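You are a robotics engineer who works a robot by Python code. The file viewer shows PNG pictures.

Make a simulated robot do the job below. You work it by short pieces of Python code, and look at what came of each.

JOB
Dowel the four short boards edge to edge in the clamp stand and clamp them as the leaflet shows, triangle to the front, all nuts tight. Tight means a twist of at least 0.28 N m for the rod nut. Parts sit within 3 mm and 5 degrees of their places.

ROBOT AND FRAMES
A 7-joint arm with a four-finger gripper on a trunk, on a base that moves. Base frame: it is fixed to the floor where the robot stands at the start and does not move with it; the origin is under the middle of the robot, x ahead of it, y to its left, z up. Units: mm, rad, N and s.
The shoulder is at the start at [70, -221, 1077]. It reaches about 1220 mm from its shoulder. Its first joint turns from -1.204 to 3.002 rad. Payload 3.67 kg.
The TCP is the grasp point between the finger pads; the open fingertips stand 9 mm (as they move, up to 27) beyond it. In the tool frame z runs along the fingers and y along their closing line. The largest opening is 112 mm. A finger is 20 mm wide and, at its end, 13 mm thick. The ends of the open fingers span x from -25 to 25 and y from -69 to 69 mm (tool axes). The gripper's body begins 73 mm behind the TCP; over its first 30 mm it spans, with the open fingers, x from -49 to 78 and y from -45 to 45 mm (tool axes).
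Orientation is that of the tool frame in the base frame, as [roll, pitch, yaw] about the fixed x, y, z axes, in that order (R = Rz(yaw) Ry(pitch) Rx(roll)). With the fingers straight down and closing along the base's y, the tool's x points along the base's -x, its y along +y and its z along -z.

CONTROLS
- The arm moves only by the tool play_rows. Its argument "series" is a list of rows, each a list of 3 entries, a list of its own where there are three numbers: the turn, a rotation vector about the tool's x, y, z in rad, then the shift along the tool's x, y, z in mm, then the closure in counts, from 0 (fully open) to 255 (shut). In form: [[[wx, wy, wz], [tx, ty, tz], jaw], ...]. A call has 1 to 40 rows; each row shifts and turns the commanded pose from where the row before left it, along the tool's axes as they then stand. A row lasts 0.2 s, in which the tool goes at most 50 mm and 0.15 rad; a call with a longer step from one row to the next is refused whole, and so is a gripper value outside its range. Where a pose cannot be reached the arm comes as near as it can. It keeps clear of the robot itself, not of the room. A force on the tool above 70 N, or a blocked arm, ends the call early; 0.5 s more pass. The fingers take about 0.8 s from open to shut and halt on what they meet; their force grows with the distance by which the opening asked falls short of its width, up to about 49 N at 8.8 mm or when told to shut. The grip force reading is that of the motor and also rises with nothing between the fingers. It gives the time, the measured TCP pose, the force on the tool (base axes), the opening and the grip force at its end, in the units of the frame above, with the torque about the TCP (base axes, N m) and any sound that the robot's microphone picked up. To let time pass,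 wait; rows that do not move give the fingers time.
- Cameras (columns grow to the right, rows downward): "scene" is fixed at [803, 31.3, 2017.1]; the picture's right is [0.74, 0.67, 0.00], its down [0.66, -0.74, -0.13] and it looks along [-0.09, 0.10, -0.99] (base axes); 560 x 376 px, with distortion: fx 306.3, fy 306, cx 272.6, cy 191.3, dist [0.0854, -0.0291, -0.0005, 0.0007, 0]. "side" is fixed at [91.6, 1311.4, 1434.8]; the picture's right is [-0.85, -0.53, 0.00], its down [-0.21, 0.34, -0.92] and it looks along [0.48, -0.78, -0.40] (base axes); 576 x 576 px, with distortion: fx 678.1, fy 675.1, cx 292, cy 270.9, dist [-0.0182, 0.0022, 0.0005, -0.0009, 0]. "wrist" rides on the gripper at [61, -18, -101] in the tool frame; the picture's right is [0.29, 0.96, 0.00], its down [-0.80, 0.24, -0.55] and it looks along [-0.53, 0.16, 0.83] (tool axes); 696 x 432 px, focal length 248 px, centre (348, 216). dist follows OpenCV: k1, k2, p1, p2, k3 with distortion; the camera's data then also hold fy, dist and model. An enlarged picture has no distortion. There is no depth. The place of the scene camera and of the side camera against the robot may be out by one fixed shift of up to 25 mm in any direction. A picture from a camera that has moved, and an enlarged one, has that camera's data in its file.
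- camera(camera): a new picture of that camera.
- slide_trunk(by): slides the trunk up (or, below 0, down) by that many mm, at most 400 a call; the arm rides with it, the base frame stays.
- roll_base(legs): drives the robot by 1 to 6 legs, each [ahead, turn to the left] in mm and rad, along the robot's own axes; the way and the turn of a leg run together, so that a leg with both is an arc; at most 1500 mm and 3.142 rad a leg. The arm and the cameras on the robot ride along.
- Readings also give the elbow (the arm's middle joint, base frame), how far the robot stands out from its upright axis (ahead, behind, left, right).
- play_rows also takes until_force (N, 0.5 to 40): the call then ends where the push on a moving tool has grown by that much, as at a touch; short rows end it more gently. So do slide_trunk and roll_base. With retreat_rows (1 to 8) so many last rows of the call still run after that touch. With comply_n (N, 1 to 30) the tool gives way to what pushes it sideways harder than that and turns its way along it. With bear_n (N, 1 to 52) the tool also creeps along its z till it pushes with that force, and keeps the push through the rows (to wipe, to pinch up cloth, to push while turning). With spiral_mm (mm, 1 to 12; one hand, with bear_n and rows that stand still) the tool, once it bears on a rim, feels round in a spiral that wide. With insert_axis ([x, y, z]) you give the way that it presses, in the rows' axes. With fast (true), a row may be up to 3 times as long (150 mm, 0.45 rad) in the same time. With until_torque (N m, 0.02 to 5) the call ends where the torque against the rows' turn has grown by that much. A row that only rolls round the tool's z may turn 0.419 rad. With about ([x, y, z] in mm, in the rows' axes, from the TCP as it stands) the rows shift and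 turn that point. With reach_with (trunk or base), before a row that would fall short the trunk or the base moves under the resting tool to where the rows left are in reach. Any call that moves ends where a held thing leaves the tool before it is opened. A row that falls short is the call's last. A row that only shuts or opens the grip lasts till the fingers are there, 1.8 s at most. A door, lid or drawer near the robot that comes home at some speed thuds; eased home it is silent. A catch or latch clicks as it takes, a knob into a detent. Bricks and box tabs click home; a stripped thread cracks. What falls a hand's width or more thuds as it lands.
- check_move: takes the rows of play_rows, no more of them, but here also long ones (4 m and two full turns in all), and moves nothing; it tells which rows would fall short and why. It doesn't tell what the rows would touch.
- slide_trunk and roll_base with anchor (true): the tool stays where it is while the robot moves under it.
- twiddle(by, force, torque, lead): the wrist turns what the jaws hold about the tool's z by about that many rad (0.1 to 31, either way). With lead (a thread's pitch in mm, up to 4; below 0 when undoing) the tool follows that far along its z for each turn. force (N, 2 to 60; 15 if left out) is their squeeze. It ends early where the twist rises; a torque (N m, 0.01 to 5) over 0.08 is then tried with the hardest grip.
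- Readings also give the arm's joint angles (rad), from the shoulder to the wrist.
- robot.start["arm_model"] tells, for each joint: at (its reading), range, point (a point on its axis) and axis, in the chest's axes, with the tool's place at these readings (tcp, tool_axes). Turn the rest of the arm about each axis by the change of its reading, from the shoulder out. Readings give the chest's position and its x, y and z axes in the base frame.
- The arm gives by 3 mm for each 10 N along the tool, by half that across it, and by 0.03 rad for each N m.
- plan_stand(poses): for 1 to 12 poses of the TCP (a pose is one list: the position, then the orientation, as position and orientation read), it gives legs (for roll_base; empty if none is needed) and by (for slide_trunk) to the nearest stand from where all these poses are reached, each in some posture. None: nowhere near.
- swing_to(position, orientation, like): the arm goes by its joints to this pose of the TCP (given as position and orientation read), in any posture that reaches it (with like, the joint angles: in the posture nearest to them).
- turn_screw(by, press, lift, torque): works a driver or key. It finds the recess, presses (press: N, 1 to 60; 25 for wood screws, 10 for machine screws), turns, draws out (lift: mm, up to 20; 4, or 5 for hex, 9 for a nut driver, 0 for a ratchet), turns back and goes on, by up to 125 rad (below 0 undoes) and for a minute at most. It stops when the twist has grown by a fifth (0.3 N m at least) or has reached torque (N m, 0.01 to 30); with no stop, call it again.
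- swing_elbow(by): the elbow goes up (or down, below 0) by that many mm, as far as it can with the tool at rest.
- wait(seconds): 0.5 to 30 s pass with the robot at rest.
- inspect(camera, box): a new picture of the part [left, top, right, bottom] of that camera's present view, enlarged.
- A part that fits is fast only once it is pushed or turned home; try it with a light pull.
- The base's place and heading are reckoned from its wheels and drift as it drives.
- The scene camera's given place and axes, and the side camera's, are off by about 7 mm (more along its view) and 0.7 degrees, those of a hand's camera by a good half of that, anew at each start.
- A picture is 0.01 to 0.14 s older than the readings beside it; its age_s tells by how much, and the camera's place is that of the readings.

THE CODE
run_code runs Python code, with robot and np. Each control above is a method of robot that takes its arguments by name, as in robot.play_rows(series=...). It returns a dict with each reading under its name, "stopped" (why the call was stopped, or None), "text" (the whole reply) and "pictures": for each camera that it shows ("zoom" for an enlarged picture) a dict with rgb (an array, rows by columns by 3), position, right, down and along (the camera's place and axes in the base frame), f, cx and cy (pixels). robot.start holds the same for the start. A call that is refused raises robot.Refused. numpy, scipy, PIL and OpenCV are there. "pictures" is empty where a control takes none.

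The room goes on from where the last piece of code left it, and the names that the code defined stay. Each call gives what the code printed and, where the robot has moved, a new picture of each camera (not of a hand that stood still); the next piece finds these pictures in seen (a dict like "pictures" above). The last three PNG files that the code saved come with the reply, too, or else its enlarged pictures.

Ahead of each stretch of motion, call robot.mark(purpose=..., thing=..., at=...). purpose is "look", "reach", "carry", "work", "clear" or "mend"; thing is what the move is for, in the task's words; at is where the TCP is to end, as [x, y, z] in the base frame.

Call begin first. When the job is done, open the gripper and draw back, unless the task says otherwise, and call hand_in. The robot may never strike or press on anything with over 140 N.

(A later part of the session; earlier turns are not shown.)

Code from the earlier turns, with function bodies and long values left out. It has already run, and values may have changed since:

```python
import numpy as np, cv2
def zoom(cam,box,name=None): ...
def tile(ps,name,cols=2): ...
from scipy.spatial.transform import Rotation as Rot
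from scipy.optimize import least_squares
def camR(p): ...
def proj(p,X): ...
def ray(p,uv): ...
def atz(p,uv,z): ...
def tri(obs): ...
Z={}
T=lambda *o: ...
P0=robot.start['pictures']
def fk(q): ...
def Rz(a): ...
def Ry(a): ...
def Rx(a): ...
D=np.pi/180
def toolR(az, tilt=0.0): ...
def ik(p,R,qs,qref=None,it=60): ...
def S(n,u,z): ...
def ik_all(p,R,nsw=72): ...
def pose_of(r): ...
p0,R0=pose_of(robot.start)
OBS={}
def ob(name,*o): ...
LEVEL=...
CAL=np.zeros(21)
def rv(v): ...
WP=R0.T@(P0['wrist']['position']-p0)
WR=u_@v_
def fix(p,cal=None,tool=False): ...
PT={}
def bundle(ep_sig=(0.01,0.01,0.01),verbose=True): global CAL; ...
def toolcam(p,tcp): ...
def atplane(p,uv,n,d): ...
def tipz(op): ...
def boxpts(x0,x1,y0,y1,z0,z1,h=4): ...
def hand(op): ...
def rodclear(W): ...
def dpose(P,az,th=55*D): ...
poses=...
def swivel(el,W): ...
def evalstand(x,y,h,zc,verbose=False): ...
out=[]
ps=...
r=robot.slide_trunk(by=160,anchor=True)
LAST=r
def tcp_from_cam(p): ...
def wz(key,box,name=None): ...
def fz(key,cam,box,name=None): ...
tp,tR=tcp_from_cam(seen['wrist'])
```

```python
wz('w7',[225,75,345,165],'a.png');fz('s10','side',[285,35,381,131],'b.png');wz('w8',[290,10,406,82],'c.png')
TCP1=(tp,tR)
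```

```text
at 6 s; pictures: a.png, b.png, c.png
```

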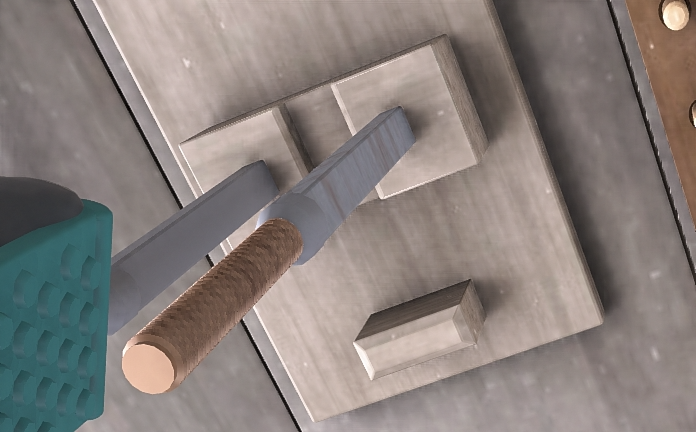

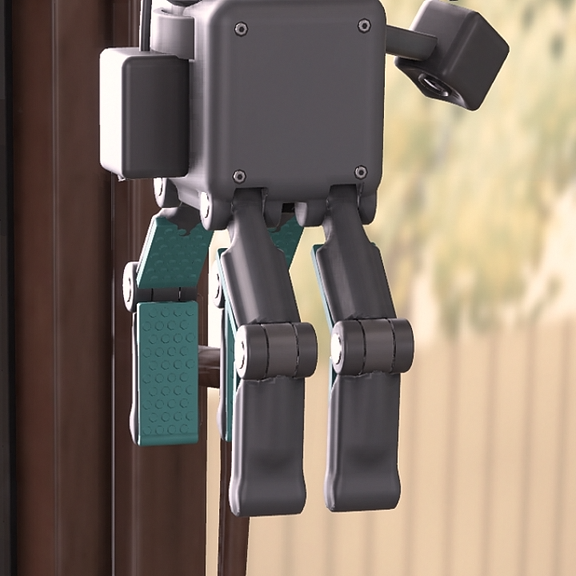

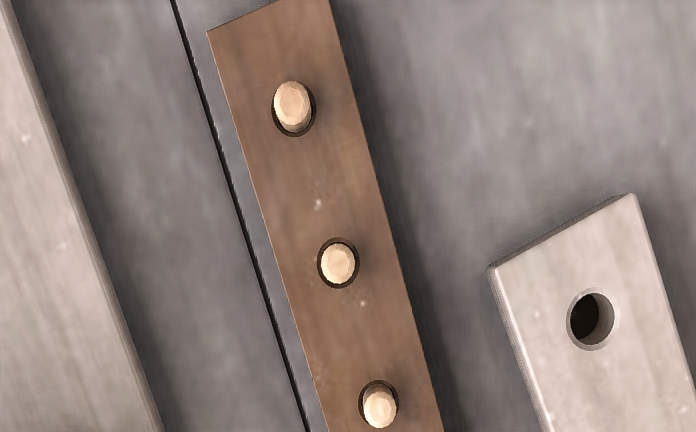

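```python
r=robot.camera(camera='wrist');print(r['text'],r.keys())
print({a:np.round(b,4).tolist() for a,b in r['pictures']['wrist'].items() if a!='rgb'})
print({a:np.round(b,4).tolist() for a,b in seen['wrist'].items() if a!='rgb'})
print({a:np.round(b,4).tolist() for a,b in P0['wrist'].items() if a!='rgb'})
r=robot.check_move(series=[[[0,0,0],[0,0,10],0]]);print(r)
r=robot.wait(seconds=0.5);print(r['text'])
r=robot.camera(camera='wrist');print(tcp_from_cam(r['pictures']['wrist'])[0])
```

```text
taken dict_keys(['stopped', 'text', 'taken', 'pictures'])
{'position': [696.3, 113.1, 1283.9], 'right': [-0.8744, 0.4852, -0.0001], 'down': [0.4044, 0.729, 0.5522], 'along': [0.268, 0.4828, -0.8337], 'f': 248.5, 'cx': 348.0, 'cy': 216.0, 'age_s': 0.041}
{'position': [696.3, 113.1, 1283.9], 'right': [-0.8744, 0.4852, -0.0001], 'down': [0.4044, 0.729, 0.5522], 'along': [0.268, 0.4828, -0.8337], 'f': 248.5, 'cx': 348.0, 'cy': 216.0, 'age_s': 0.041}
{'position': [540.4, -388.9, 1283.6], 'right': [-0.2904, 0.9569, -0.0], 'down': [0.7963, 0.2417, 0.5545], 'along': [0.5307, 0.1611, -0.8322], 'f': 248.5, 'cx': 348.0, 'cy': 216.0, 'age_s': 0.041}
{'stopped': None, 'text': 'every row is in reach', 'every row is in reach': '', 'pictures': {}}
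time: 6.1
position: [725.9, 167.7, 1183.6]
orientation: [3.141, 0.001, -2.371]
force: [0.2, 0.1, 0.1]
mean force: [0.48, -0.14, -0.2]
moment: [0.02, 0.01, -0.03]
opening: 112.0
grip_force: 0.0
joint angles: [2.805, -0.056, -0.36, 2.065, 0.234, -0.791, -0.492]
elbow: [377.8, 58.7, 1716.1]
trunk travel left (down, up): [-685.0, 155.0]
robot x, y, heading: [35.9, 19.6, 0.773]
stands out: [671.0, 280.0, 300.0, 450.0]
chest position: [36.4, 14.4, 1236.7]
chest axes: [[0.7169, 0.6972, -0.0002], [-0.6972, 0.7169, 0.0003], [0.0003, -0.0001, 1.0]]
[ 727.76  168.7  1183.94]
at 6 s; pictures: scene, wrist, side
```

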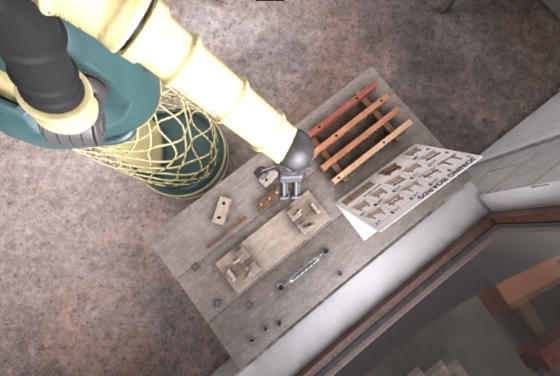

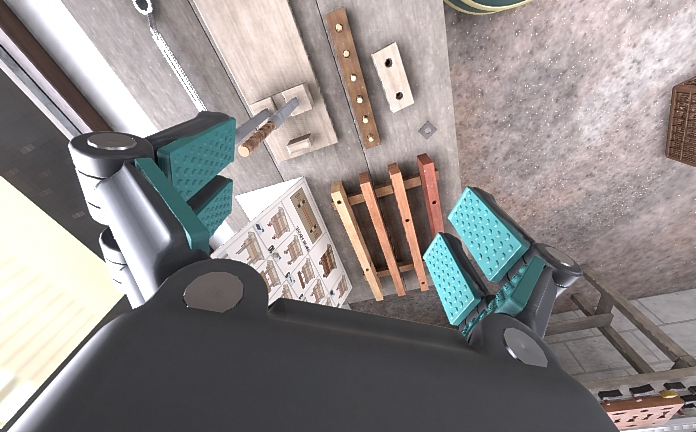

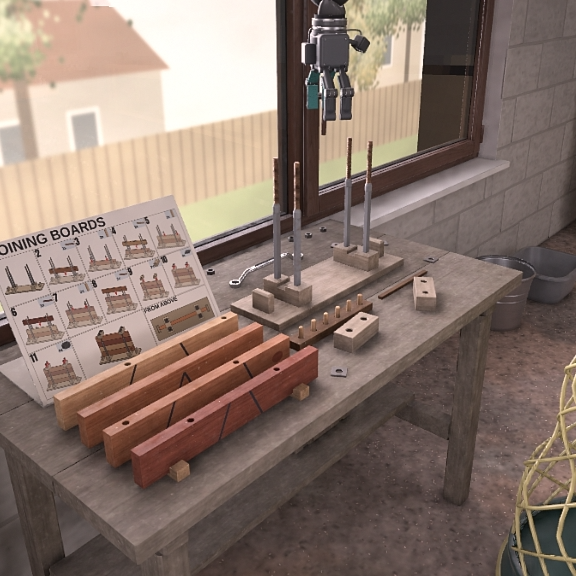

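```python
def fk_world(r):
    p,R,_,_=fk(np.array(r['joint angles']));A=np.array(r['chest axes']).T
    return np.array(r['chest position'])+A@p,A@R
def cmp(r,w):
    p,R=pose_of(r);pf,Rf=fk_world(r)
    print('fk-read',pf-p,Rot.from_matrix(Rf@R.T).as_rotvec()*1000,' cam in tool(read)',R.T@(w['position']-p),Rot.from_matrix(WR.T@camR(w)@R).as_rotvec()*1000,' cam in tool(fk)',Rf.T@(w['position']-pf),Rot.from_matrix(WR.T@camR(w)@Rf).as_rotvec()*1000)
cmp(robot.start,P0['wrist']);cmp(LAST,Z['w4'])
print(LAST.keys())
```

```text
fk-read [ 0.14 -0.35  1.35] [ 0.41 -1.96 -0.14]  cam in tool(read) [  61.51  -18.33 -100.19] [0. 0. 0.]  cam in tool(fk) [ 61.46 -17.95 -98.97] [-0.41 -1.96  0.14]
fk-read [-0.09  0.09 -0.52] [-0.46 -0.17  0.15]  cam in tool(read) [  59.1   -18.71 -100.77] [-2.11 -3.64 -0.64]  cam in tool(fk) [  59.12  -18.87 -101.27] [-1.66 -3.44 -0.79]
dict_keys(['stopped', 'text', 'time', 'position', 'orientation', 'force', 'moment', 'opening', 'grip_force', 'joint angles', 'elbow', 'trunk travel left (down, up)', 'robot x, y, heading', 'stands out', 'chest position', 'chest axes', 'pictures'])
at 6 s; pictures: none, as the robot has not moved
```

```python
from scipy.sparse import lil_matrix
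VIEW={'v0':dict(tcp=(p0,R0),cam=tcp_from_cam(P0['wrist']),fk=fk_world(robot.start),epoch=0),'v1':dict(tcp=pose_of(LAST),cam=TCP1,fk=fk_world(LAST),epoch=1)}
for k in('w0','w1','w2','w3','wf','s8','c9'):Z[k]['view']='v0'
for k in('w4','w5','w6','w7','w8','s10'):Z[k]['view']='v1'
def obs(k,**kw):
    for n,uv in kw.items():
        n=n.replace('P','+').replace('M','-');OBS.setdefault(n,[]);OBS[n]=[o for o in OBS[n] if o[0]!=k]+[(k,uv)]
obs('w4',lMR=(99,234),lMF=(141,221),l_hM=(139,276),aMR=(240,191),aMF=(284,177),kMR=(387,147),kMF=(434,133),k_hM=(467,363),rMR=(542,98),rMF=(591,84),r_hM=(597,276))
obs('w5',l_hP=(219.5,254),lPR=(269,413),lPF=(301,406),aPR=(380,389),aPF=(414,381),kPR=(496,364),kPF=(532,356),k_hP=(504,320.5))
obs('w6',cA2=(374,163.5),cA1=(407.5,265),wa0=(495,372),dw2=(285,280),dw1=(303,343),dw0=(320,401))
obs('w7',rodFP=(148,368));obs('w8',dw5=(291,100),dw4=(338.5,264),dw3=(380.5,413),cA2=(591,319))
# tool points as functions of shape params g=[screw x, screw y, screw z1, screw z2]
G=np.array([22.,43,-131,-85])
TO=[('s8',(274,474),lambda g:(5,-56,9),2),('s8',(322,477),lambda g:(25,-56,9),2),('s10',(137,444),lambda g:(-25,-56,9),2),('s10',(198,444),lambda g:(-5,-56,9),2),
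('w0',(215,124),lambda g:(5,56,9),3),('w0',(257,56),lambda g:(25,56,9),3),('w0',(195,155),lambda g:(-5,56,9),3),('w0',(160,208),lambda g:(-25,56,9),3)]
for k,uvs in(('s8',[(179,138),(275,141),(168,250),(262,254)]),('s10',[(241,29),(365,26),(239,176),(361,172)])):
    for uv,(sx,iz) in zip(uvs,[(-1,2),(1,2),(-1,3),(1,3)]): TO.append((k,uv,(lambda g,sx=sx,iz=iz:(sx*g[0],g[1],g[iz])),0.7))
DV={}
SRC='tcp'
def vpose(v,cal,dv):
    tp,tR=VIEW[v][SRC];tp=tp+dv[:3];tR=rv(dv[3:]/1000)@tR
    if VIEW[v]['epoch']==0:
        Rb=Rz(cal[20]/1000);tp=Rb@tp+[cal[18],cal[19],0];tR=Rb@tR
    return tp,tR
def fix(p,cal=None,tool=False,dv=None):
    cal=CAL if cal is None else cal
    q=dict(p)
    if p['cam']=='wrist':
        if dv is None: dv=DV.get(p.get('view'),np.zeros(6))
        tp,tR=(np.zeros(3),np.eye(3)) if tool else vpose(p['view'],cal,dv)
        pos=tp+tR@(WP+cal[12:15]);Rc=rv(cal[15:18]/1000)@WR@tR.T
    else:
        o=0 if p['cam']=='scene' else 6
        pos=P0[p['cam']]['position']+cal[o:o+3];Rc=rv(cal[o+3:o+6]/1000)@camR(P0[p['cam']])
    q['position']=pos;q['right'],q['down'],q['along']=Rc
    return q
EXTRA=[]
def bundle(sv=(0.6,1.5),verbose=False):
    global CAL,G
    names=[n for n in OBS if len(OBS[n])>1];vs=[v for v in VIEW if any(Z[k].get('view')==v for n in names for k,_ in OBS[n]) or any(Z[t[0]].get('view')==v for t in TO)];nv=len(vs);ng=len(G)
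    X0=[PT[n] if n in PT else tri([(fix(Z[k]),uv) for k,uv in OBS[n]])[0] for n in names]
    byp={}
    for i,n in enumerate(names):
        for k,uv in OBS[n]: byp.setdefault(k,[]).append((i,uv))
    byp={k:(np.array([a for a,b in v]),np.array([b for a,b in v],float)) for k,v in byp.items()}
    o=21+ng+6*nv;LV=[[names.index(n) for n in g if n in names] for g in LEVEL]
    def res(x):
        cal=x[:21];g=x[21:21+ng];dv=x[21+ng:o].reshape(-1,6);X=x[o:].reshape(-1,3);r=[];dd=dict(zip(vs,dv))
        for k,(ii,uv) in byp.items(): r.append(((proj(fix(Z[k],cal,dv=dd.get(Z[k].get('view'))),X[ii])-uv)/Z[k].get('sig',0.7)).ravel())
        for k,uv,f,sg in TO:
            if Z[k]['cam']=='wrist': r.append((proj(fix(Z[k],cal,True),f(g))[0]-uv)/sg)
            else:
                tp,tR=vpose(Z[k]['view'],cal,dd[Z[k]['view']]);r.append((proj(fix(Z[k],cal),tp+tR@np.array(f(g),float))[0]-uv)/sg)
        for l in LV: r.append((X[l,2]-X[l,2].mean())/0.2)
        for f in EXTRA: r.append(np.atleast_1d(f(dict(zip(names,X)))))
        r+=[(cal[0:3]-cal[6:9])/10,(cal[0:3]+cal[6:9])/40,cal[3:6]/10,cal[9:12]/10,cal[12:15]/3,cal[15:18]/6,cal[18:21]/[5,5,20],(dv/np.repeat(sv,3)).ravel(),[(g[1]-44)/2]]
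        return np.concatenate(r)
    s=least_squares(res,np.r_[CAL,G,np.ravel([DV.get(v,np.zeros(6)) for v in vs]),np.ravel(X0)],loss='soft_l1',f_scale=2.,x_scale='jac',ftol=1e-5)
    CAL=s.x[:21];G=s.x[21:21+ng];X=s.x[o:].reshape(-1,3)
    for v,d in zip(vs,s.x[21+ng:o].reshape(-1,6)):
        DV[v]=d;a=VIEW[v];print(v,'dv',d,' cam-tcp',a['cam'][0]-a['tcp'][0],Rot.from_matrix(a['cam'][1]@a['tcp'][1].T).as_rotvec()*1000)
    for n,x in zip(names,X): PT[n]=x
    sd=np.sqrt(np.diag(np.linalg.inv(s.jac.T@s.jac)))
    print('cal',CAL,G,'\nsd',sd[:21],'\ncost',s.cost,len(s.fun)-len(s.x),'pt sd',np.median(sd[o:].reshape(-1,3),0))
    for k,(ii,uv) in byp.items():
        e=proj(fix(Z[k]),X[ii])-uv
        for i,ee in zip(ii,e):
            if np.linalg.norm(ee)>2.5*Z[k].get('sig',0.7): print('  big',k,names[i],ee)
    if verbose:
        for n in names: print(n,PT[n])
SRC='cam';bundle();print([PT[k] for k in('rodF+','rodR-','k+F','k-R')])
SRC='tcp';bundle();print([PT[k] for k in('rodF+','rodR-','k+F','k-R')])
```

```text
v0 dv [ 0.04  0.04  0.41  0.41 -1.06 -0.32]  cam-tcp [ 0. -0.  0.] [-0. -0.  0.]
v1 dv [-0.05 -0.03 -0.39  0.3  -0.41  0.96]  cam-tcp [1.91 0.99 0.32] [-4.05  1.14 -0.64]
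cal [  7.12  -9.04 -25.12  -8.55   4.35  -7.1   19.75  -3.83 -16.45   2.82  -4.18  -9.15   0.12   0.15  -3.45  -2.81  -0.64  -1.76   3.02   2.61 -15.85] [  18.99   40.65 -128.93  -87.23] 
sd [1.55 1.45 4.04 1.11 1.04 3.07 4.67 5.93 1.58 0.67 2.83 1.39 0.5  0.6  0.65 1.22 2.05 2.52 1.99 2.91 2.16] 
cost 88.86553339870272 235 pt sd [1.26 1.64 2.1 ]
  big c3 dw5 [-2.19  0.4 ]
  big w2 dw1 [0.1  2.79]
  big w2 dw4 [0.81 1.58]
  big w3 a+F [ 0.89 -1.69]
[array([ 819.39,  133.56, 1058.97]), array([ 832.34, -132.53, 1058.83]), array([772.65, 749.06, 788.58]), array([722.74, 353.51, 788.59])]
v0 dv [ 0.02  0.03  0.32  1.12 -2.41 -0.25]  cam-tcp [ 0. -0.  0.] [-0. -0.  0.]
v1 dv [-0.03 -0.02 -0.3  -1.44  0.27  0.82]  cam-tcp [1.91 0.99 0.32] [-4.05  1.14 -0.64]
cal [  5.32  -9.73 -26.34  -8.92   4.51  -5.88  16.97  -6.49 -16.98   2.77  -3.11  -8.64  -0.28   0.33  -3.38  -4.9   -1.09  -1.09   1.78   2.02 -15.36] [  18.98   40.33 -128.68  -87.01] 
sd [1.54 1.43 3.97 1.11 1.04 3.02 4.6  5.82 1.56 0.67 2.79 1.37 0.5  0.6  0.64 1.34 2.07 2.5  1.96 2.86 2.14] 
cost 88.94343197336265 235 pt sd [1.25 1.63 2.06]
  big c3 dw5 [-2.13  0.38]
  big w2 dw1 [0.09 2.77]
  big w2 dw4 [0.83 1.56]
  big w3 a+F [ 0.91 -1.64]
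[array([ 817.24,  132.97, 1058.92]), array([ 830.47, -132.73, 1058.78]), array([769.69, 747.87, 788.89]), array([720.35, 352.67, 788.88])]
at 6 s; pictures: none, as the robot has not moved
```

```python
from scipy.spatial.transform import Slerp
def jaw_for(op): return float(np.clip((112-op)/112*255,0,255))
JAW=0.
def path_rows(start,wps,jaw0,v=42.,w=0.13,acc=14.,end_slow=0.):
    # wps: list of (pos,R,blend radius,jaw or None); returns rows and poses
    P=[np.array(start[0],float)]+[np.array(a[0],float) for a in wps];Rs=[start[1]]
    for a in wps: Rs.append(Rs[-1] if a[1] is None else a[1])
    J=[jaw0]
    for a in wps: J.append(J[-1] if len(a)<4 or a[3] is None else a[3])
    Bl=[0]+[a[2] if len(a)>2 else 0 for a in wps];Bl[-1]=0
    n=len(P)-1
    ang=[Rot.from_matrix(Rs[i].T@Rs[i+1]).magnitude() for i in range(n)]
    L=[max(np.linalg.norm(P[i+1]-P[i]),ang[i]*v/w,1e-6) for i in range(n)];cs=np.r_[0,np.cumsum(L)]
    sl=Slerp(cs,Rot.from_matrix(np.array(Rs)))
    def lin(s): return np.array([np.interp(s,cs,np.array(P)[:,k]) for k in range(3)]),sl(np.clip(s,0,cs[-1]))
    b=[0]+[min(Bl[i],L[i-1]*(1 if i==1 else .5),L[i]*(1 if i==n-1 else .5)) for i in range(1,n)]+[0]
    def at(s):
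        for i in range(1,n):
            if b[i]>0 and abs(s-cs[i])<b[i]:
                t=(s-cs[i]+b[i])/(2*b[i]);pa,ra=lin(cs[i]-b[i]*(1-t));pb,rb=lin(cs[i]+b[i]*t)
                return pa*(1-t)+pb*t,ra*Rot.from_rotvec((ra.inv()*rb).as_rotvec()*t)
        return lin(s)
    ss=np.linspace(0,cs[-1],240);pp=[at(s) for s in ss]
    dl=np.array([max(np.linalg.norm(pp[i+1][0]-pp[i][0]),(pp[i][1].inv()*pp[i+1][1]).magnitude()*v/w,1e-9) for i in range(239)]);cl=np.r_[0,np.cumsum(dl)];Lt=cl[-1]
    for N in range(1,200):
        k=np.arange(N)+.6;sp=np.minimum(v,np.minimum(acc*k,acc*(0.7 if not end_slow else end_slow)*k[::-1]))
        if sp.sum()>=Lt:break
    sk=np.interp(np.cumsum(sp)/sp.sum()*Lt,cl,ss)
    rows=[];poses=[];cp,cR=P[0],Rot.from_matrix(Rs[0])
    for s in sk:
        p,R=at(s);rows.append([[round(float(x),5) for x in (cR.inv()*R).as_rotvec()],[round(float(x),3) for x in cR.inv().apply(p-cp)],round(float(np.interp(s,cs,J)),1)]);cp,cR=p,R;poses.append((p,R.as_matrix()))
    return rows,poses
LOG=[]
def show(r):
    print('t',r['time'],'pos',r['position'],'ori',r['orientation'],'F',r.get('mean force',r['force']),'M',r['moment'],'op',r['opening'],r['grip_force'],'q',r['joint angles'],'stop:',r['stopped'])
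    std=('time','position','orientation','force','moment','opening','grip_force','joint angles','elbow','trunk travel','robot x','stands out','chest','mean force')
    for l in r['text'].split('\n'):
        if not l.startswith(std): print('  >',l)
def play(rows,**kw):
    global LAST,JAW
    r=robot.play_rows(series=rows,**kw);LAST=r;JAW=rows[-1][2];LOG.append({k:v for k,v in r.items() if k!='pictures'});show(r);return r
def cur(): return pose_of(LAST)
def go(wps,check=True,v=42.,w=0.13,acc=14.,end_slow=0.,start=None,**kw):
    rows,ps=path_rows(start or cur(),wps,JAW,v,w,acc,end_slow)
    assert len(rows)<=40,len(rows)
    if check:
        c=robot.check_move(series=rows)
        if 'every row is in reach' not in c['text']: print('CHECK',c['text']);raise RuntimeError('reach')
    r=play(rows,**kw);p,R=cur()
    print('  rows',len(rows),'err',p-ps[-1][0],Rot.from_matrix(R@ps[-1][1].T).as_rotvec()*1000)
    return r
def newview(name):
    r=robot.camera(camera='wrist');w=r['pictures']['wrist'];w['cam']='wrist';w['view']=name
    VIEW[name]=dict(tcp=cur(),cam=tcp_from_cam(w),fk=fk_world(LAST),epoch=1);Z[name]=w
    global CV;CV=name
    a=VIEW[name];print(name,'cam-tcp',a['cam'][0]-a['tcp'][0],Rot.from_matrix(a['cam'][1]@a['tcp'][1].T).as_rotvec()*1000,'fk-tcp',a['fk'][0]-a['tcp'][0],Rot.from_matrix(a['fk'][1]@a['tcp'][1].T).as_rotvec()*1000)
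def wz(key,box,name=None):
    p=zoom('wrist',box,name);p['cam']='wrist';p['view']=CV;Z[key]=p;return p
def board(b):
    c=np.mean([PT[b+s] for s in('+F','+R','-F','-R')],0);d=PT[b+'+F']+PT[b+'+R']-PT[b+'-F']-PT[b+'-R']
    return c,np.arctan2(d[1],d[0])-np.pi/2
for b in 'klra':print(b,board(b)[0],board(b)[1]/D)
LAST=r if 'position' in r else LAST
c,yw=board('k')
robot.mark(purpose='reach',thing='first board (with the knot)',at=[float(c[0]),float(c[1]),783])
go([(c+[0,-40,260],toolR(yw-np.pi/2),120,jaw_for(60)),(c+[0,0,150],None,0,jaw_for(50))])
newview('v2')
```

```text
k [745.07 550.32 788.89] -10.199845519944343
l [882.21 525.89 788.79] -10.170050973681649
r [676.32 562.48 788.8 ] -10.213778079072014
a [813.74 538.   788.79] -10.17546474775836
t 10.0 pos [744.6, 550.3, 939.9] ori [3.141, -0.007, -1.751] F [0.2, 0.8, -0.6] M [0.01, -0.04, 0.0] op 50.2 0.0 q [2.136, -0.194, -0.026, 1.361, 0.175, -0.78, -0.593] stop: None
  > joints allow a turn about the tool's z of: [1.396, -3.142]
  rows 15 err [-0.47 -0.02  1.01] [-6.78  1.83 -2.18]
v2 cam-tcp [0.75 0.4  0.09] [-1.4  -1.68 -2.79] fk-tcp [-0.98  1.2   0.26] [ 1.65 -1.5  -1.05]
at 10 s; pictures: scene, wrist, side
```

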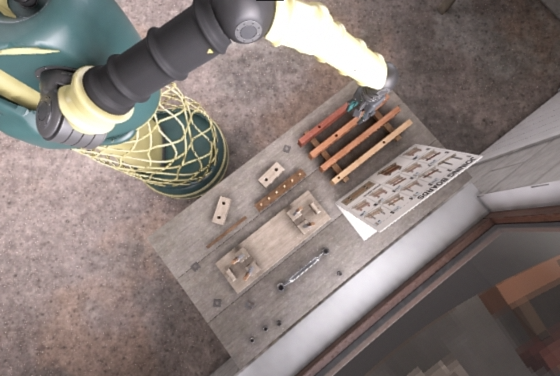

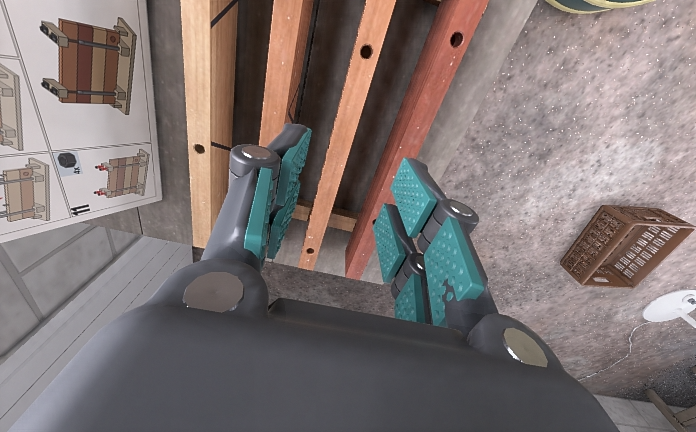

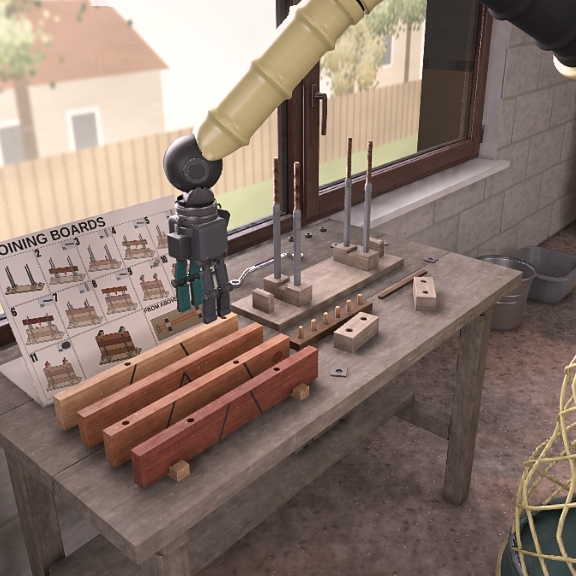

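```python
a=wz('w9',[345,15,475,85]);b=wz('w10',[270,215,386,287]);c_=wz('w11',[160,110,276,182]);d=wz('w12',[160,200,276,272])
tile([a,b,c_,d],'a.png')
fz('s11','side',[155,195,251,291],'b.png')
```

```text
at 10 s; pictures: a.png, b.png
```

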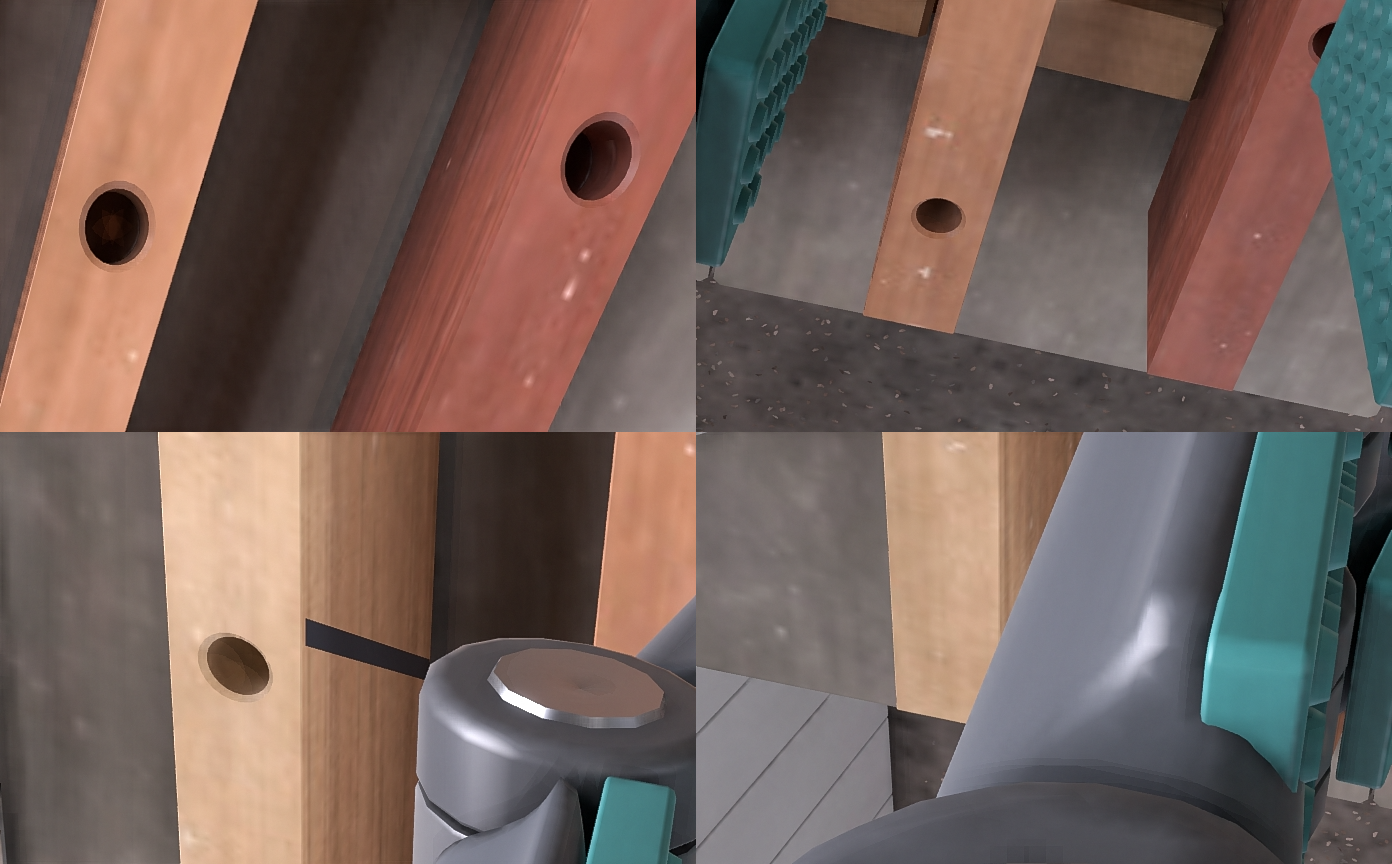

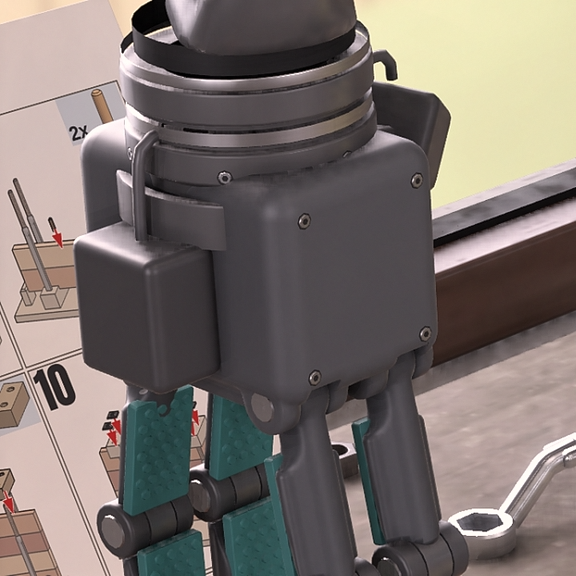

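```python
obs('w9',k_hM=(116.5,226),r_hM=(600,159.5));obs('w10',k_hP=(939-696,218),kPR=(866-696,315),kPF=(954-696,333),rPR=(1151-696,374),rPF=(1233-696,390));obs('w11',l_hP=(235.5,667-432));obs('w12',lPR=(897-696,710-432))
def screws(k,uvs,sy=1):
    Z[k]['view']=CV
    for uv,(sx,iz) in zip(uvs,[(-1,2),(1,2),(-1,3),(1,3)]): TO.append((k,uv,(lambda g,sx=sx,iz=iz,sy=sy:(sx*sy*g[0],sy*g[1],g[iz])),0.7))
screws('s11',[(304.5,221),(417,181),(315,378),(426,333.5)])
SRC='cam';bundle();print([PT[k] for k in('rodF+','rodR-')],board('k'))
SRC='fk';bundle();print([PT[k] for k in('rodF+','rodR-')],board('k'))
SRC='tcp';bundle();print([PT[k] for k in('rodF+','rodR-')],board('k'))
tp,tR=vpose('v2',CAL,DV['v2'])
print(tR.T@(board('k')[0]-tp))
for b in 'klra':print(b,np.linalg.norm(PT[b+'+F']-PT[b+'-F']),np.linalg.norm(PT[b+'+R']-PT[b+'-R']),np.linalg.norm(PT[b+'+F']-PT[b+'+R']),np.linalg.norm(PT[b+'-F']-PT[b+'-R']))
```

```text
v0 dv [ 0.03  0.04  0.63 -1.   -1.73 -0.3 ]  cam-tcp [ 0. -0.  0.] [-0. -0.  0.]
v1 dv [-0.14  0.11 -0.38  0.67 -0.54  0.59]  cam-tcp [1.91 0.99 0.32] [-4.05  1.14 -0.64]
v2 dv [ 0.1  -0.14 -0.18  0.14  1.61  0.58]  cam-tcp [0.75 0.4  0.09] [-1.4  -1.68 -2.79]
cal [  7.08  -9.22 -23.42  -9.16   4.07  -6.5   16.93  -0.48 -16.44   2.29  -3.54  -9.32  -0.27  -0.    -3.23  -2.73  -2.67  -1.82   2.33   2.63 -16.42] [  19.     41.31 -129.33  -87.47] 
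sd [1.45 1.3  1.86 1.06 0.92 1.87 2.29 2.05 1.18 0.61 1.8  0.84 0.37 0.5  0.44 1.09 1.44 1.8  1.59 1.89 1.86] 
cost 102.61772212523495 261 pt sd [0.86 0.85 0.79]
  big c3 dw5 [-1.98  0.29]
  big w2 dw1 [0.11 2.75]
  big w2 dw4 [0.9  1.61]
  big w3 a+F [ 0.92 -1.79]
[array([ 819.2 ,  134.19, 1058.84]), array([ 832.28, -132.35, 1058.73])] (array([746.99, 553.21, 787.83]), np.float64(-0.1780298083630487))
v0 dv [-0.    0.01 -0.2  -0.73 -1.95 -0.13]  cam-tcp [ 0. -0.  0.] [-0. -0.  0.]
v1 dv [ 0.11  0.45  0.76 -0.24  0.08  0.75]  cam-tcp [1.91 0.99 0.32] [-4.05  1.14 -0.64]
v2 dv [-0.11 -0.46 -0.46 -0.5   1.85 -0.11]  cam-tcp [0.75 0.4  0.09] [-1.4  -1.68 -2.79]
cal [  5.31 -10.11 -21.56  -9.34   4.04  -6.53  13.75   1.35 -15.92   2.1   -3.59  -9.42  -0.3    0.13  -3.56  -5.29  -2.1   -2.6   -0.23   1.01 -15.49] [  19.06   41.4  -129.42  -87.49] 
sd [1.45 1.34 1.93 1.06 0.92 1.85 2.31 2.15 1.22 0.61 1.78 0.84 0.37 0.5  0.45 1.09 1.42 1.77 1.58 1.94 1.85] 
cost 101.66275159686825 261 pt sd [0.87 0.89 0.83]
  big c3 dw5 [-1.95  0.26]
  big w2 dw1 [0.08 2.73]
  big w2 dw4 [0.87 1.58]
  big w3 a+F [ 0.97 -1.75]
[array([ 817.39,  133.59, 1058.95]), array([ 830.43, -133.39, 1058.85])] (array([744.99, 553.54, 787.42]), np.float64(-0.1779959806184559))
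v0 dv [-0.    0.02  0.53 -0.01 -3.24 -0.13]  cam-tcp [ 0. -0.  0.] [-0. -0.  0.]
v1 dv [ 0.26  0.25 -0.2  -1.34  0.45  1.11]  cam-tcp [1.91 0.99 0.32] [-4.05  1.14 -0.64]
v2 dv [-0.26 -0.26 -0.28  0.3   1.08 -0.72]  cam-tcp [0.75 0.4  0.09] [-1.4  -1.68 -2.79]
cal [  5.21 -10.31 -23.31  -9.26   3.85  -7.64  16.12  -0.16 -16.54   2.25  -4.5   -9.91  -0.24   0.31  -3.36  -4.55  -0.91  -3.49  -0.31   1.17 -15.42] [  19.03   41.62 -129.25  -87.39] 
sd [1.45 1.31 1.85 1.06 0.93 1.88 2.3  2.08 1.18 0.62 1.81 0.85 0.37 0.5  0.44 1.17 1.43 1.78 1.59 1.9  1.87] 
cost 102.04209508576855 261 pt sd [0.87 0.86 0.8 ]
  big c3 dw5 [-2.    0.27]
  big w2 dw1 [0.09 2.74]
  big w2 dw4 [0.87 1.59]
  big w3 a+F [ 0.98 -1.75]
[array([ 817.48,  133.21, 1058.64]), array([ 830.22, -133.41, 1058.52])] (array([745.69, 552.54, 787.53]), np.float64(-0.17916373195165525))
[ -3.76  -1.15 152.07]
k 398.76472129371376 399.0762585550029 21.328006394239384 21.436902334524074
l 399.7757715233806 399.6753848814821 20.96647234441676 21.158647870428943
r 399.13061785802637 399.4148881322697 21.156326126727947 21.599282459625204
a 399.7193909560525 399.5739639269706 20.779632511090774 21.24236234971146
at 10 s; pictures: none, as the robot has not moved
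```

```python
OFFS={'cam':np.zeros(6),'fk':np.zeros(6)}
def rel6(a,b): return np.r_[a[1].T@(b[0]-a[0]),Rot.from_matrix(a[1].T@b[1]).as_rotvec()*1000]
def add6(a,d): return a[0]+a[1]@d[:3],a[1]@rv(d[3:]/1000)
def upd_avg():
    dc=np.array([rel6(a['tcp'],a['cam']) for a in VIEW.values()]);OFFS['cam']=dc.mean(0)
    for a in VIEW.values(): a['avg']=add6(a['tcp'],(rel6(a['tcp'],a['cam'])-OFFS['cam']+rel6(a['tcp'],a['fk']))/3)
def newview(name,quiet=False):
    global CV
    r=robot.camera(camera='wrist');w=r['pictures']['wrist'];w['cam']='wrist';w['view']=name
    VIEW[name]=dict(tcp=cur(),cam=tcp_from_cam(w),fk=fk_world(LAST),epoch=1,op=LAST['opening'],t=LAST['time']);Z[name]=w;CV=name
    a=VIEW[name];a['avg']=add6(a['tcp'],(rel6(a['tcp'],a['cam'])-OFFS['cam']+rel6(a['tcp'],a['fk']))/3)
    if not quiet: print(name,'cam-tcp',rel6(a['tcp'],a['cam'])-OFFS['cam'],'fk-tcp',rel6(a['tcp'],a['fk']),'\n  est',a['avg'][0],Rot.from_matrix(a['avg'][1]).as_euler('xyz')/D)
def est(): return vpose(CV,CAL,DV.get(CV,np.zeros(6)))
upd_avg();SRC='avg'
for b in 'klra':
    EXTRA.append(lambda X,b=b:np.array([np.linalg.norm(X[b+'+F']-X[b+'-F'])-400,np.linalg.norm(X[b+'+R']-X[b+'-R'])-400])/0.6)
bundle(sv=(0.35,1.0))
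c,yw=board('k');print(c,yw/D,est())
robot.mark(purpose='reach',thing='first board (with the knot)',at=[float(c[0]),float(c[1]),783])
go([([c[0],c[1],783],toolR(yw-np.pi/2),0,jaw_for(40))],start=est())
newview('v3')
tp,tR=est();print(tR.T@(c-tp),Rot.from_matrix(tR@toolR(yw-np.pi/2).T).as_rotvec()*1000)
```

```text
v0 dv [ 0.    0.    0.23 -0.36 -1.59 -0.07]  cam-tcp [ 0. -0.  0.] [-0. -0.  0.]
v1 dv [ 0.05  0.03  0.12 -0.46  0.18  0.57]  cam-tcp [1.91 0.99 0.32] [-4.05  1.14 -0.64]
v2 dv [-0.06 -0.04 -0.37 -0.17  0.92 -0.34]  cam-tcp [0.75 0.4  0.09] [-1.4  -1.68 -2.79]
cal [  5.57 -10.57 -22.21  -9.44   3.79  -7.48  15.37   1.16 -15.71   2.5   -4.32  -9.8   -0.2    0.23  -3.4   -4.37  -1.2   -3.08   0.42   0.94 -16.11] [  19.06   41.27 -129.4   -87.48] 
sd [1.28 1.04 0.9  1.02 0.89 1.42 1.66 1.01 0.91 0.58 1.42 0.64 0.33 0.42 0.39 0.9  1.07 1.42 1.13 1.15 1.32] 
cost 103.5345692472328 269 pt sd [0.64 0.54 0.5 ]
  big c3 dw5 [-1.98  0.27]
  big w2 dw1 [0.1  2.72]
  big w2 dw4 [0.91 1.59]
  big w3 a+F [ 0.91 -1.79]
[745.83 553.13 787.29] -10.252493514386982 (array([744.27, 550.54, 939.6 ]), array([[-0.18, -0.98, -0.  ],
       [-0.98,  0.18, -0.01],
       [ 0.01,  0.  , -1.  ]]))
t 12.5 pos [745.8, 554.7, 783.6] ori [3.136, 0.004, -1.743] F [-0.2, 0.5, -0.2] M [-0.01, 0.04, 0.0] op 39.9 0.1 q [1.897, -0.19, -0.045, 1.251, 0.18, -0.649, -0.604] stop: None
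  > joints allow a turn about the tool's z of: [3.84, -3.142]
  rows 8 err [-0.03  1.57  0.6 ] [4.92 4.81 6.75]
v3 cam-tcp [-0.68 -0.7   0.34  0.68  0.38  2.21] fk-tcp [-0.18  0.02  0.67  1.24  1.45  1.04] 
  est [746.07 554.94 783.26] [179.72   0.19 -99.93]
[ 1.82 -0.05 -4.03] [4.2  4.29 5.66]
at 13 s; pictures: scene, wrist, side
```

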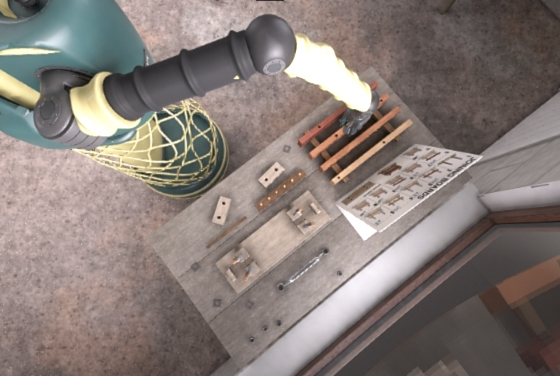

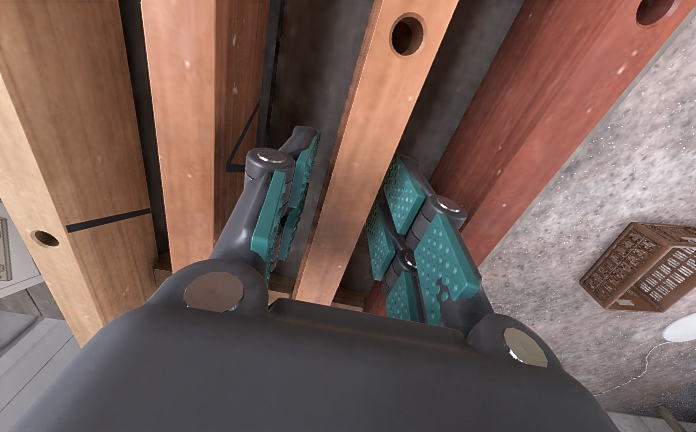

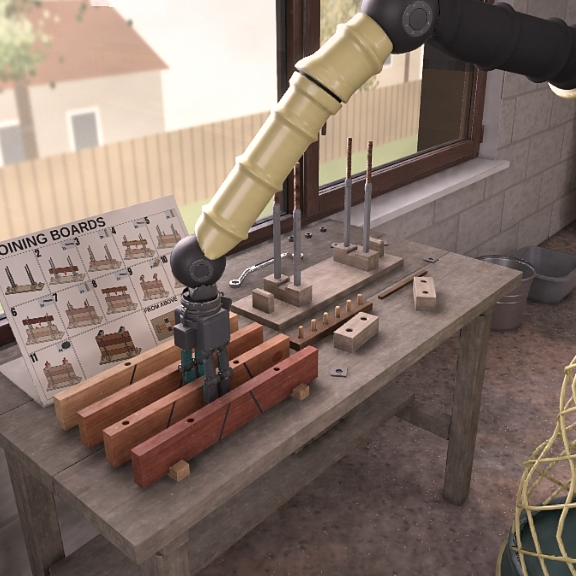

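```python
robot.mark(purpose='reach',thing='first board (with the knot)',at=[float(c[0]),float(c[1]),783])
play([[[0,0,0],[0,0,0],255]])
newview('v4')
a=wz('w13',[350,0,466,72]);b=wz('w14',[270,240,386,312]);c_=wz('w15',[0,200,116,272]);d=wz('w16',[300,110,460,210])
tile([a,b,c_,d],'a.png')
fz('s12','side',[160,285,256,381],'b.png')
```

```text
t 13.3 pos [746.1, 554.5, 783.4] ori [3.136, 0.004, -1.745] F [0.47, -0.43, 0.76] M [0.15, -0.07, -0.07] op 21.9 48.5 q [1.897, -0.19, -0.045, 1.25, 0.18, -0.648, -0.602] stop: None
  > joints allow a turn about the tool's z of: [3.84, -3.142]
v4 cam-tcp [-0.81 -0.76  0.35  1.5   0.28  1.89] fk-tcp [-0.99 -0.01  0.08  2.22 -0.38  0.93] 
  est [746.46 555.05 783.26] [ 179.75    0.23 -100.04]
at 13 s; pictures: scene, wrist, side, a.png, b.png
```

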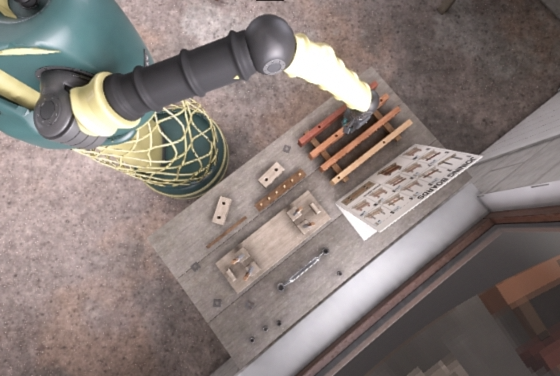

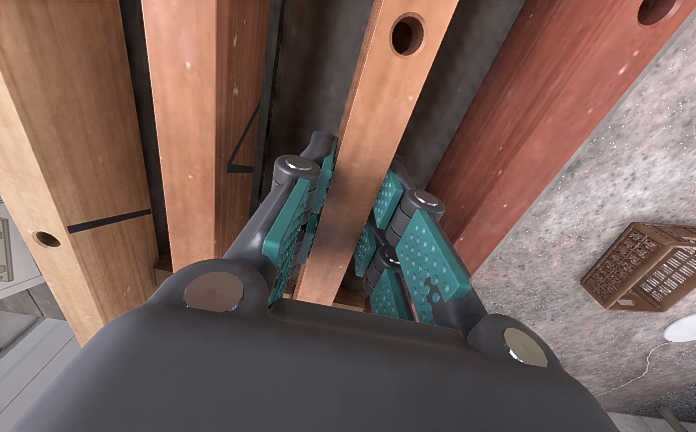

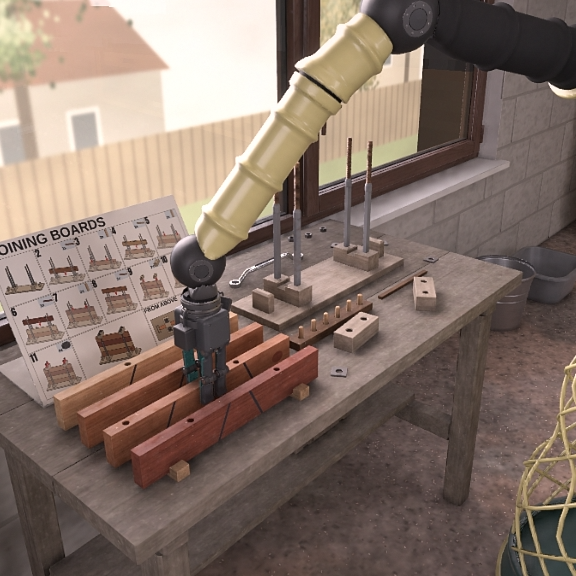

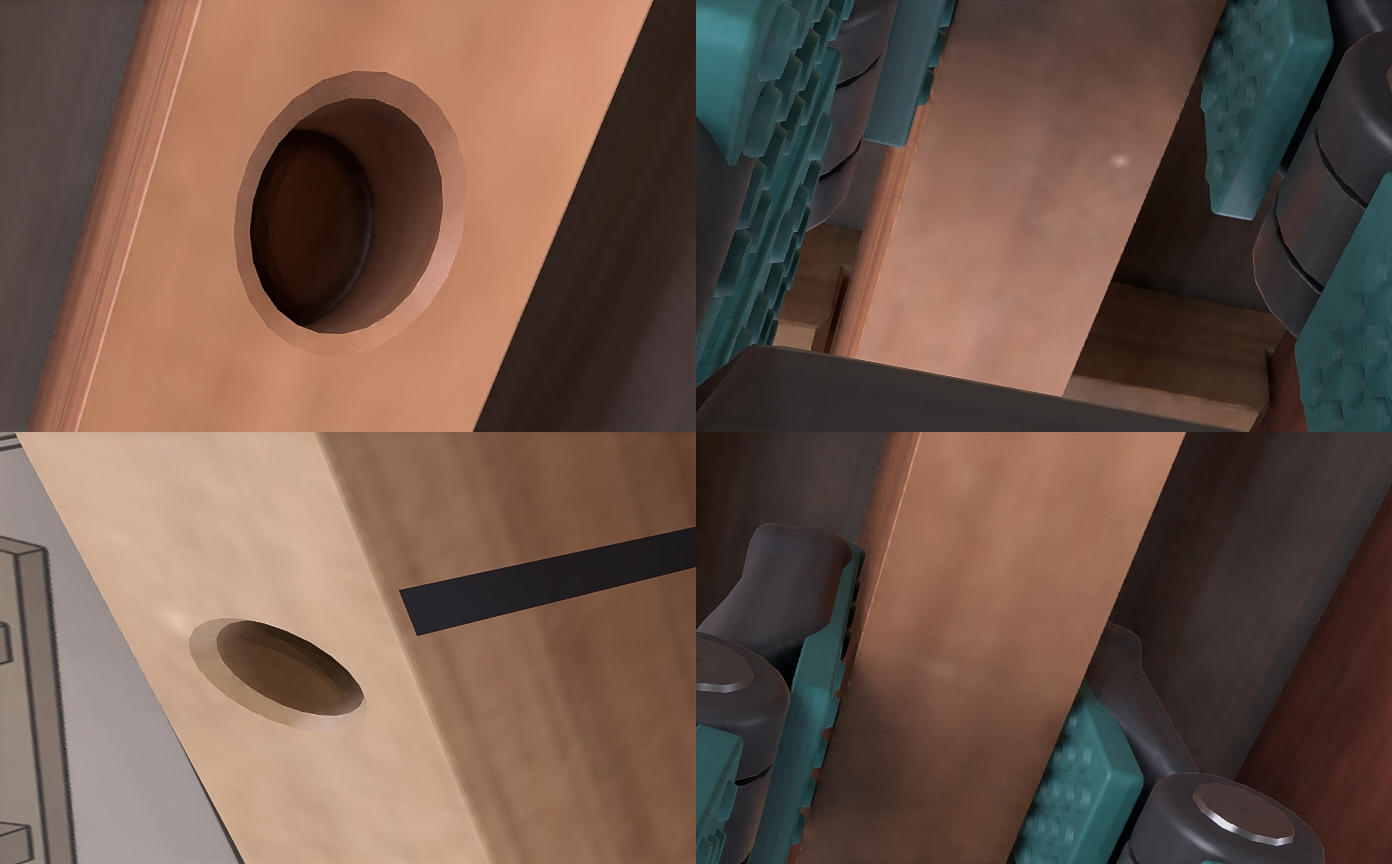

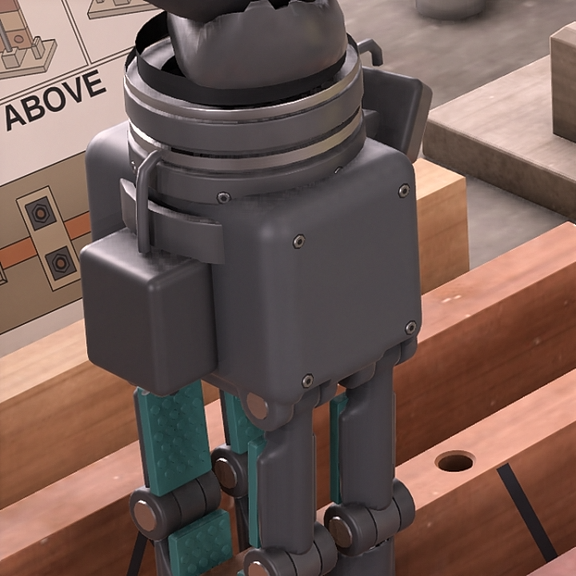

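```python
obs('w13',k_hM=(350.5,212.5));Z['w13']['sig']=3;obs('w15',l_hP=(277.5,242));Z['w15']['sig']=2
screws('s12',[(299,242),(404,190),(308,381),(411,328)]);obs('s12',k_hM=(454,460.5),lMF=(466,179))
TO.append(('w13',(350.5,212.5),lambda g:(g[4],0,-4.2),1.5))
TO.append(('w14',(857-696,358),lambda g:(g[5],-10.6,-4.2),1.5));TO.append(('w14',(1062-696,396),lambda g:(g[6],10.8,-4.2),1.5))
TO.append(('w13',(76,432),lambda g:(g[7],-10.6,-4.2),1.5));TO.append(('w13',(474,432),lambda g:(g[8],10.8,-4.2),1.5))
G=np.r_[G[:4],72,-60,-60,55,55]
EXTRA.append(lambda X:np.array([np.linalg.norm(X['rodF+']-X['rodR+'])-np.linalg.norm(X['rodF-']-X['rodR-']),np.linalg.norm(X['rodF+']-X['rodR-'])-np.linalg.norm(X['rodF-']-X['rodR+'])])/0.2)
upd_avg();bundle(sv=(0.35,1.0))
rods=np.array([PT[k] for k in('rodF+','rodR+','rodF-','rodR-')]);print(rods)
C=rods.mean(0)*[1,1,0];d=rods[:2].mean(0)-rods[2:].mean(0);yawS=np.arctan2(d[1],d[0])-np.pi/2;print(C,yawS/D,np.linalg.norm(d))
def L(X): return Rz(-yawS)@(np.array(X,float)-C)
for k in('rodF+','rodR+','rodF-','rodR-','plF+','plR+','plF-','plR-'):print(k,L(PT[k]))
TT=lambda *o: L(tri([(fix(Z[k]),uv) for k,uv in o])[0])
print('block+ top F+',TT(('s1',(387,348)),('c1',(211,157)),('w7',(479,164))),'F-',TT(('s1',(455,315)),('c1',(159,198)),('w7',(430,43))))
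zb=TT(('s1',(387,348)),('w7',(479,164)))[2]
for uv in[(333,84),(382,198),(272,107),(181,146)]:print('notch top',L(atz(fix(Z['w7']),uv,zb)))
nu=Rz(yawS)[:,1];nn=Rz(yawS)[:,0]
s1=fix(Z['s1'])
for uv in[(313,321),(313,341),(273,307),(273,325),(387,429)]:print('s1 face',L(atplane(s1,uv,nu,nu@C+152)))
print('stop top',TT(('s1',(228,366)),('w7',(463,341))),TT(('s1',(150,342)),('w7',(376,368))),'stop shoulder',TT(('s1',(227,380)),('w7',(475,343))),TT(('s1',(257,366)),('w7',(460,306))))
for uv in[(354,340),(460,306),(475,343),(371,379)]:print('stop sh',L(atz(fix(Z['w7']),uv,775)))
for b in 'klr':
    c,yw=board(b);print(b,c,[Rz(-yw)@(PT[b+h]-c) for h in('_h+','_h-')])
print('board h',atplane(fix(Z['s4']),(147,571),nn,nn@PT['r+F']),atplane(fix(Z['s6']),(97,387),nn,nn@PT['l+F']))
```

```text
v0 dv [ 0.    0.01  0.25 -0.06 -1.36 -0.08]  cam-tcp [ 0. -0.  0.] [-0. -0.  0.]
v1 dv [ 0.19  0.09  0.24 -0.65  0.39  0.42]  cam-tcp [1.91 0.99 0.32] [-4.05  1.14 -0.64]
v2 dv [ 0.13  0.21 -0.17 -0.15  0.59 -0.32]  cam-tcp [0.75 0.4  0.09] [-1.4  -1.68 -2.79]
v4 dv [-0.35 -0.33 -0.32 -0.11  0.21 -0.29]  cam-tcp [ 1.46  1.44 -0.21] [-2.33 -2.45 -3.04]
cal [  4.78 -10.21 -23.17  -9.26   3.17  -6.61  14.1    0.84 -16.39   2.28  -3.29  -9.95  -0.25   0.77  -2.52  -3.57  -1.06  -2.19   0.63   1.3  -16.25] [  19.04   41.71 -128.8   -86.84   71.09  -68.72  -68.65   57.22   63.76] 
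sd [1.22 0.95 0.86 0.95 0.87 0.96 1.16 0.76 0.89 0.56 1.   0.53 0.3  0.12 0.36 0.86 0.79 0.83 0.84 1.1  1.25] 
cost 119.3267102672202 292 pt sd [0.44 0.44 0.46]
  big c3 dw5 [-1.97  0.24]
  big w2 dw1 [0.09 2.7 ]
  big w2 dw4 [0.93 1.59]
  big w3 a+F [ 0.92 -1.79]
[[ 817.46  133.93 1058.31]
 [ 876.45  123.07 1058.23]
 [ 771.57 -122.77 1058.2 ]
 [ 830.64 -132.98 1058.2 ]]
[824.03   0.31   0.  ] -10.139698472499115 260.4363376430014
rodF+ [ -29.99  130.37 1058.31]
rodR+ [  29.99  130.07 1058.23]
rodF- [ -29.97 -130.39 1058.2 ]
rodR- [  29.97 -130.04 1058.2 ]
plF+ [-73.21 239.64 736.05]
plR+ [ 75.13 239.25 736.04]
plF- [ -73.83 -238.8   736.13]
plR- [  73.44 -237.17  736.06]
block+ top F+ [-54.31 152.29 776.66] F- [-54.13 107.73 776.27]
notch top [-12.95 108.4  777.11]
notch top [-12.46 152.15 777.11]
notch top [ 13.18 107.98 777.11]
notch top [ 54.   108.84 777.11]
s1 face [-11.9  152.   776.25]
s1 face [-11.74 152.   766.71]
s1 face [ 11.45 152.   775.82]
s1 face [ 11.65 152.   767.16]
s1 face [-53.77 152.   738.23]
stop top [-21.06 215.13 781.03] [ 21.79 215.52 778.21] stop shoulder [-24.29 218.86 776.87] [-25.03 201.87 777.41]
stop sh [ 25.19 201.22 775.  ]
stop sh [-24.11 202.65 775.  ]
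stop sh [-23.77 219.38 775.  ]
stop sh [ 25.97 219.29 775.  ]
k [745.46 553.6  787.05] [array([  0.14, 165.19,  -0.14]), array([  0.54, -69.99,  -0.05])]
l [883.45 528.9  786.98] [array([ 0.18, 60.07, -0.05]), array([   0.68, -172.26,   -0.06])]
r [676.33 565.96 786.97] [array([ 0.37, 95.33, -0.05]), array([  0.61, -99.95,  -0.14])]
board h [701.42 765.21 727.84] [908.89 727.93 727.28]
at 13 s; pictures: none, as the robot has not moved
```

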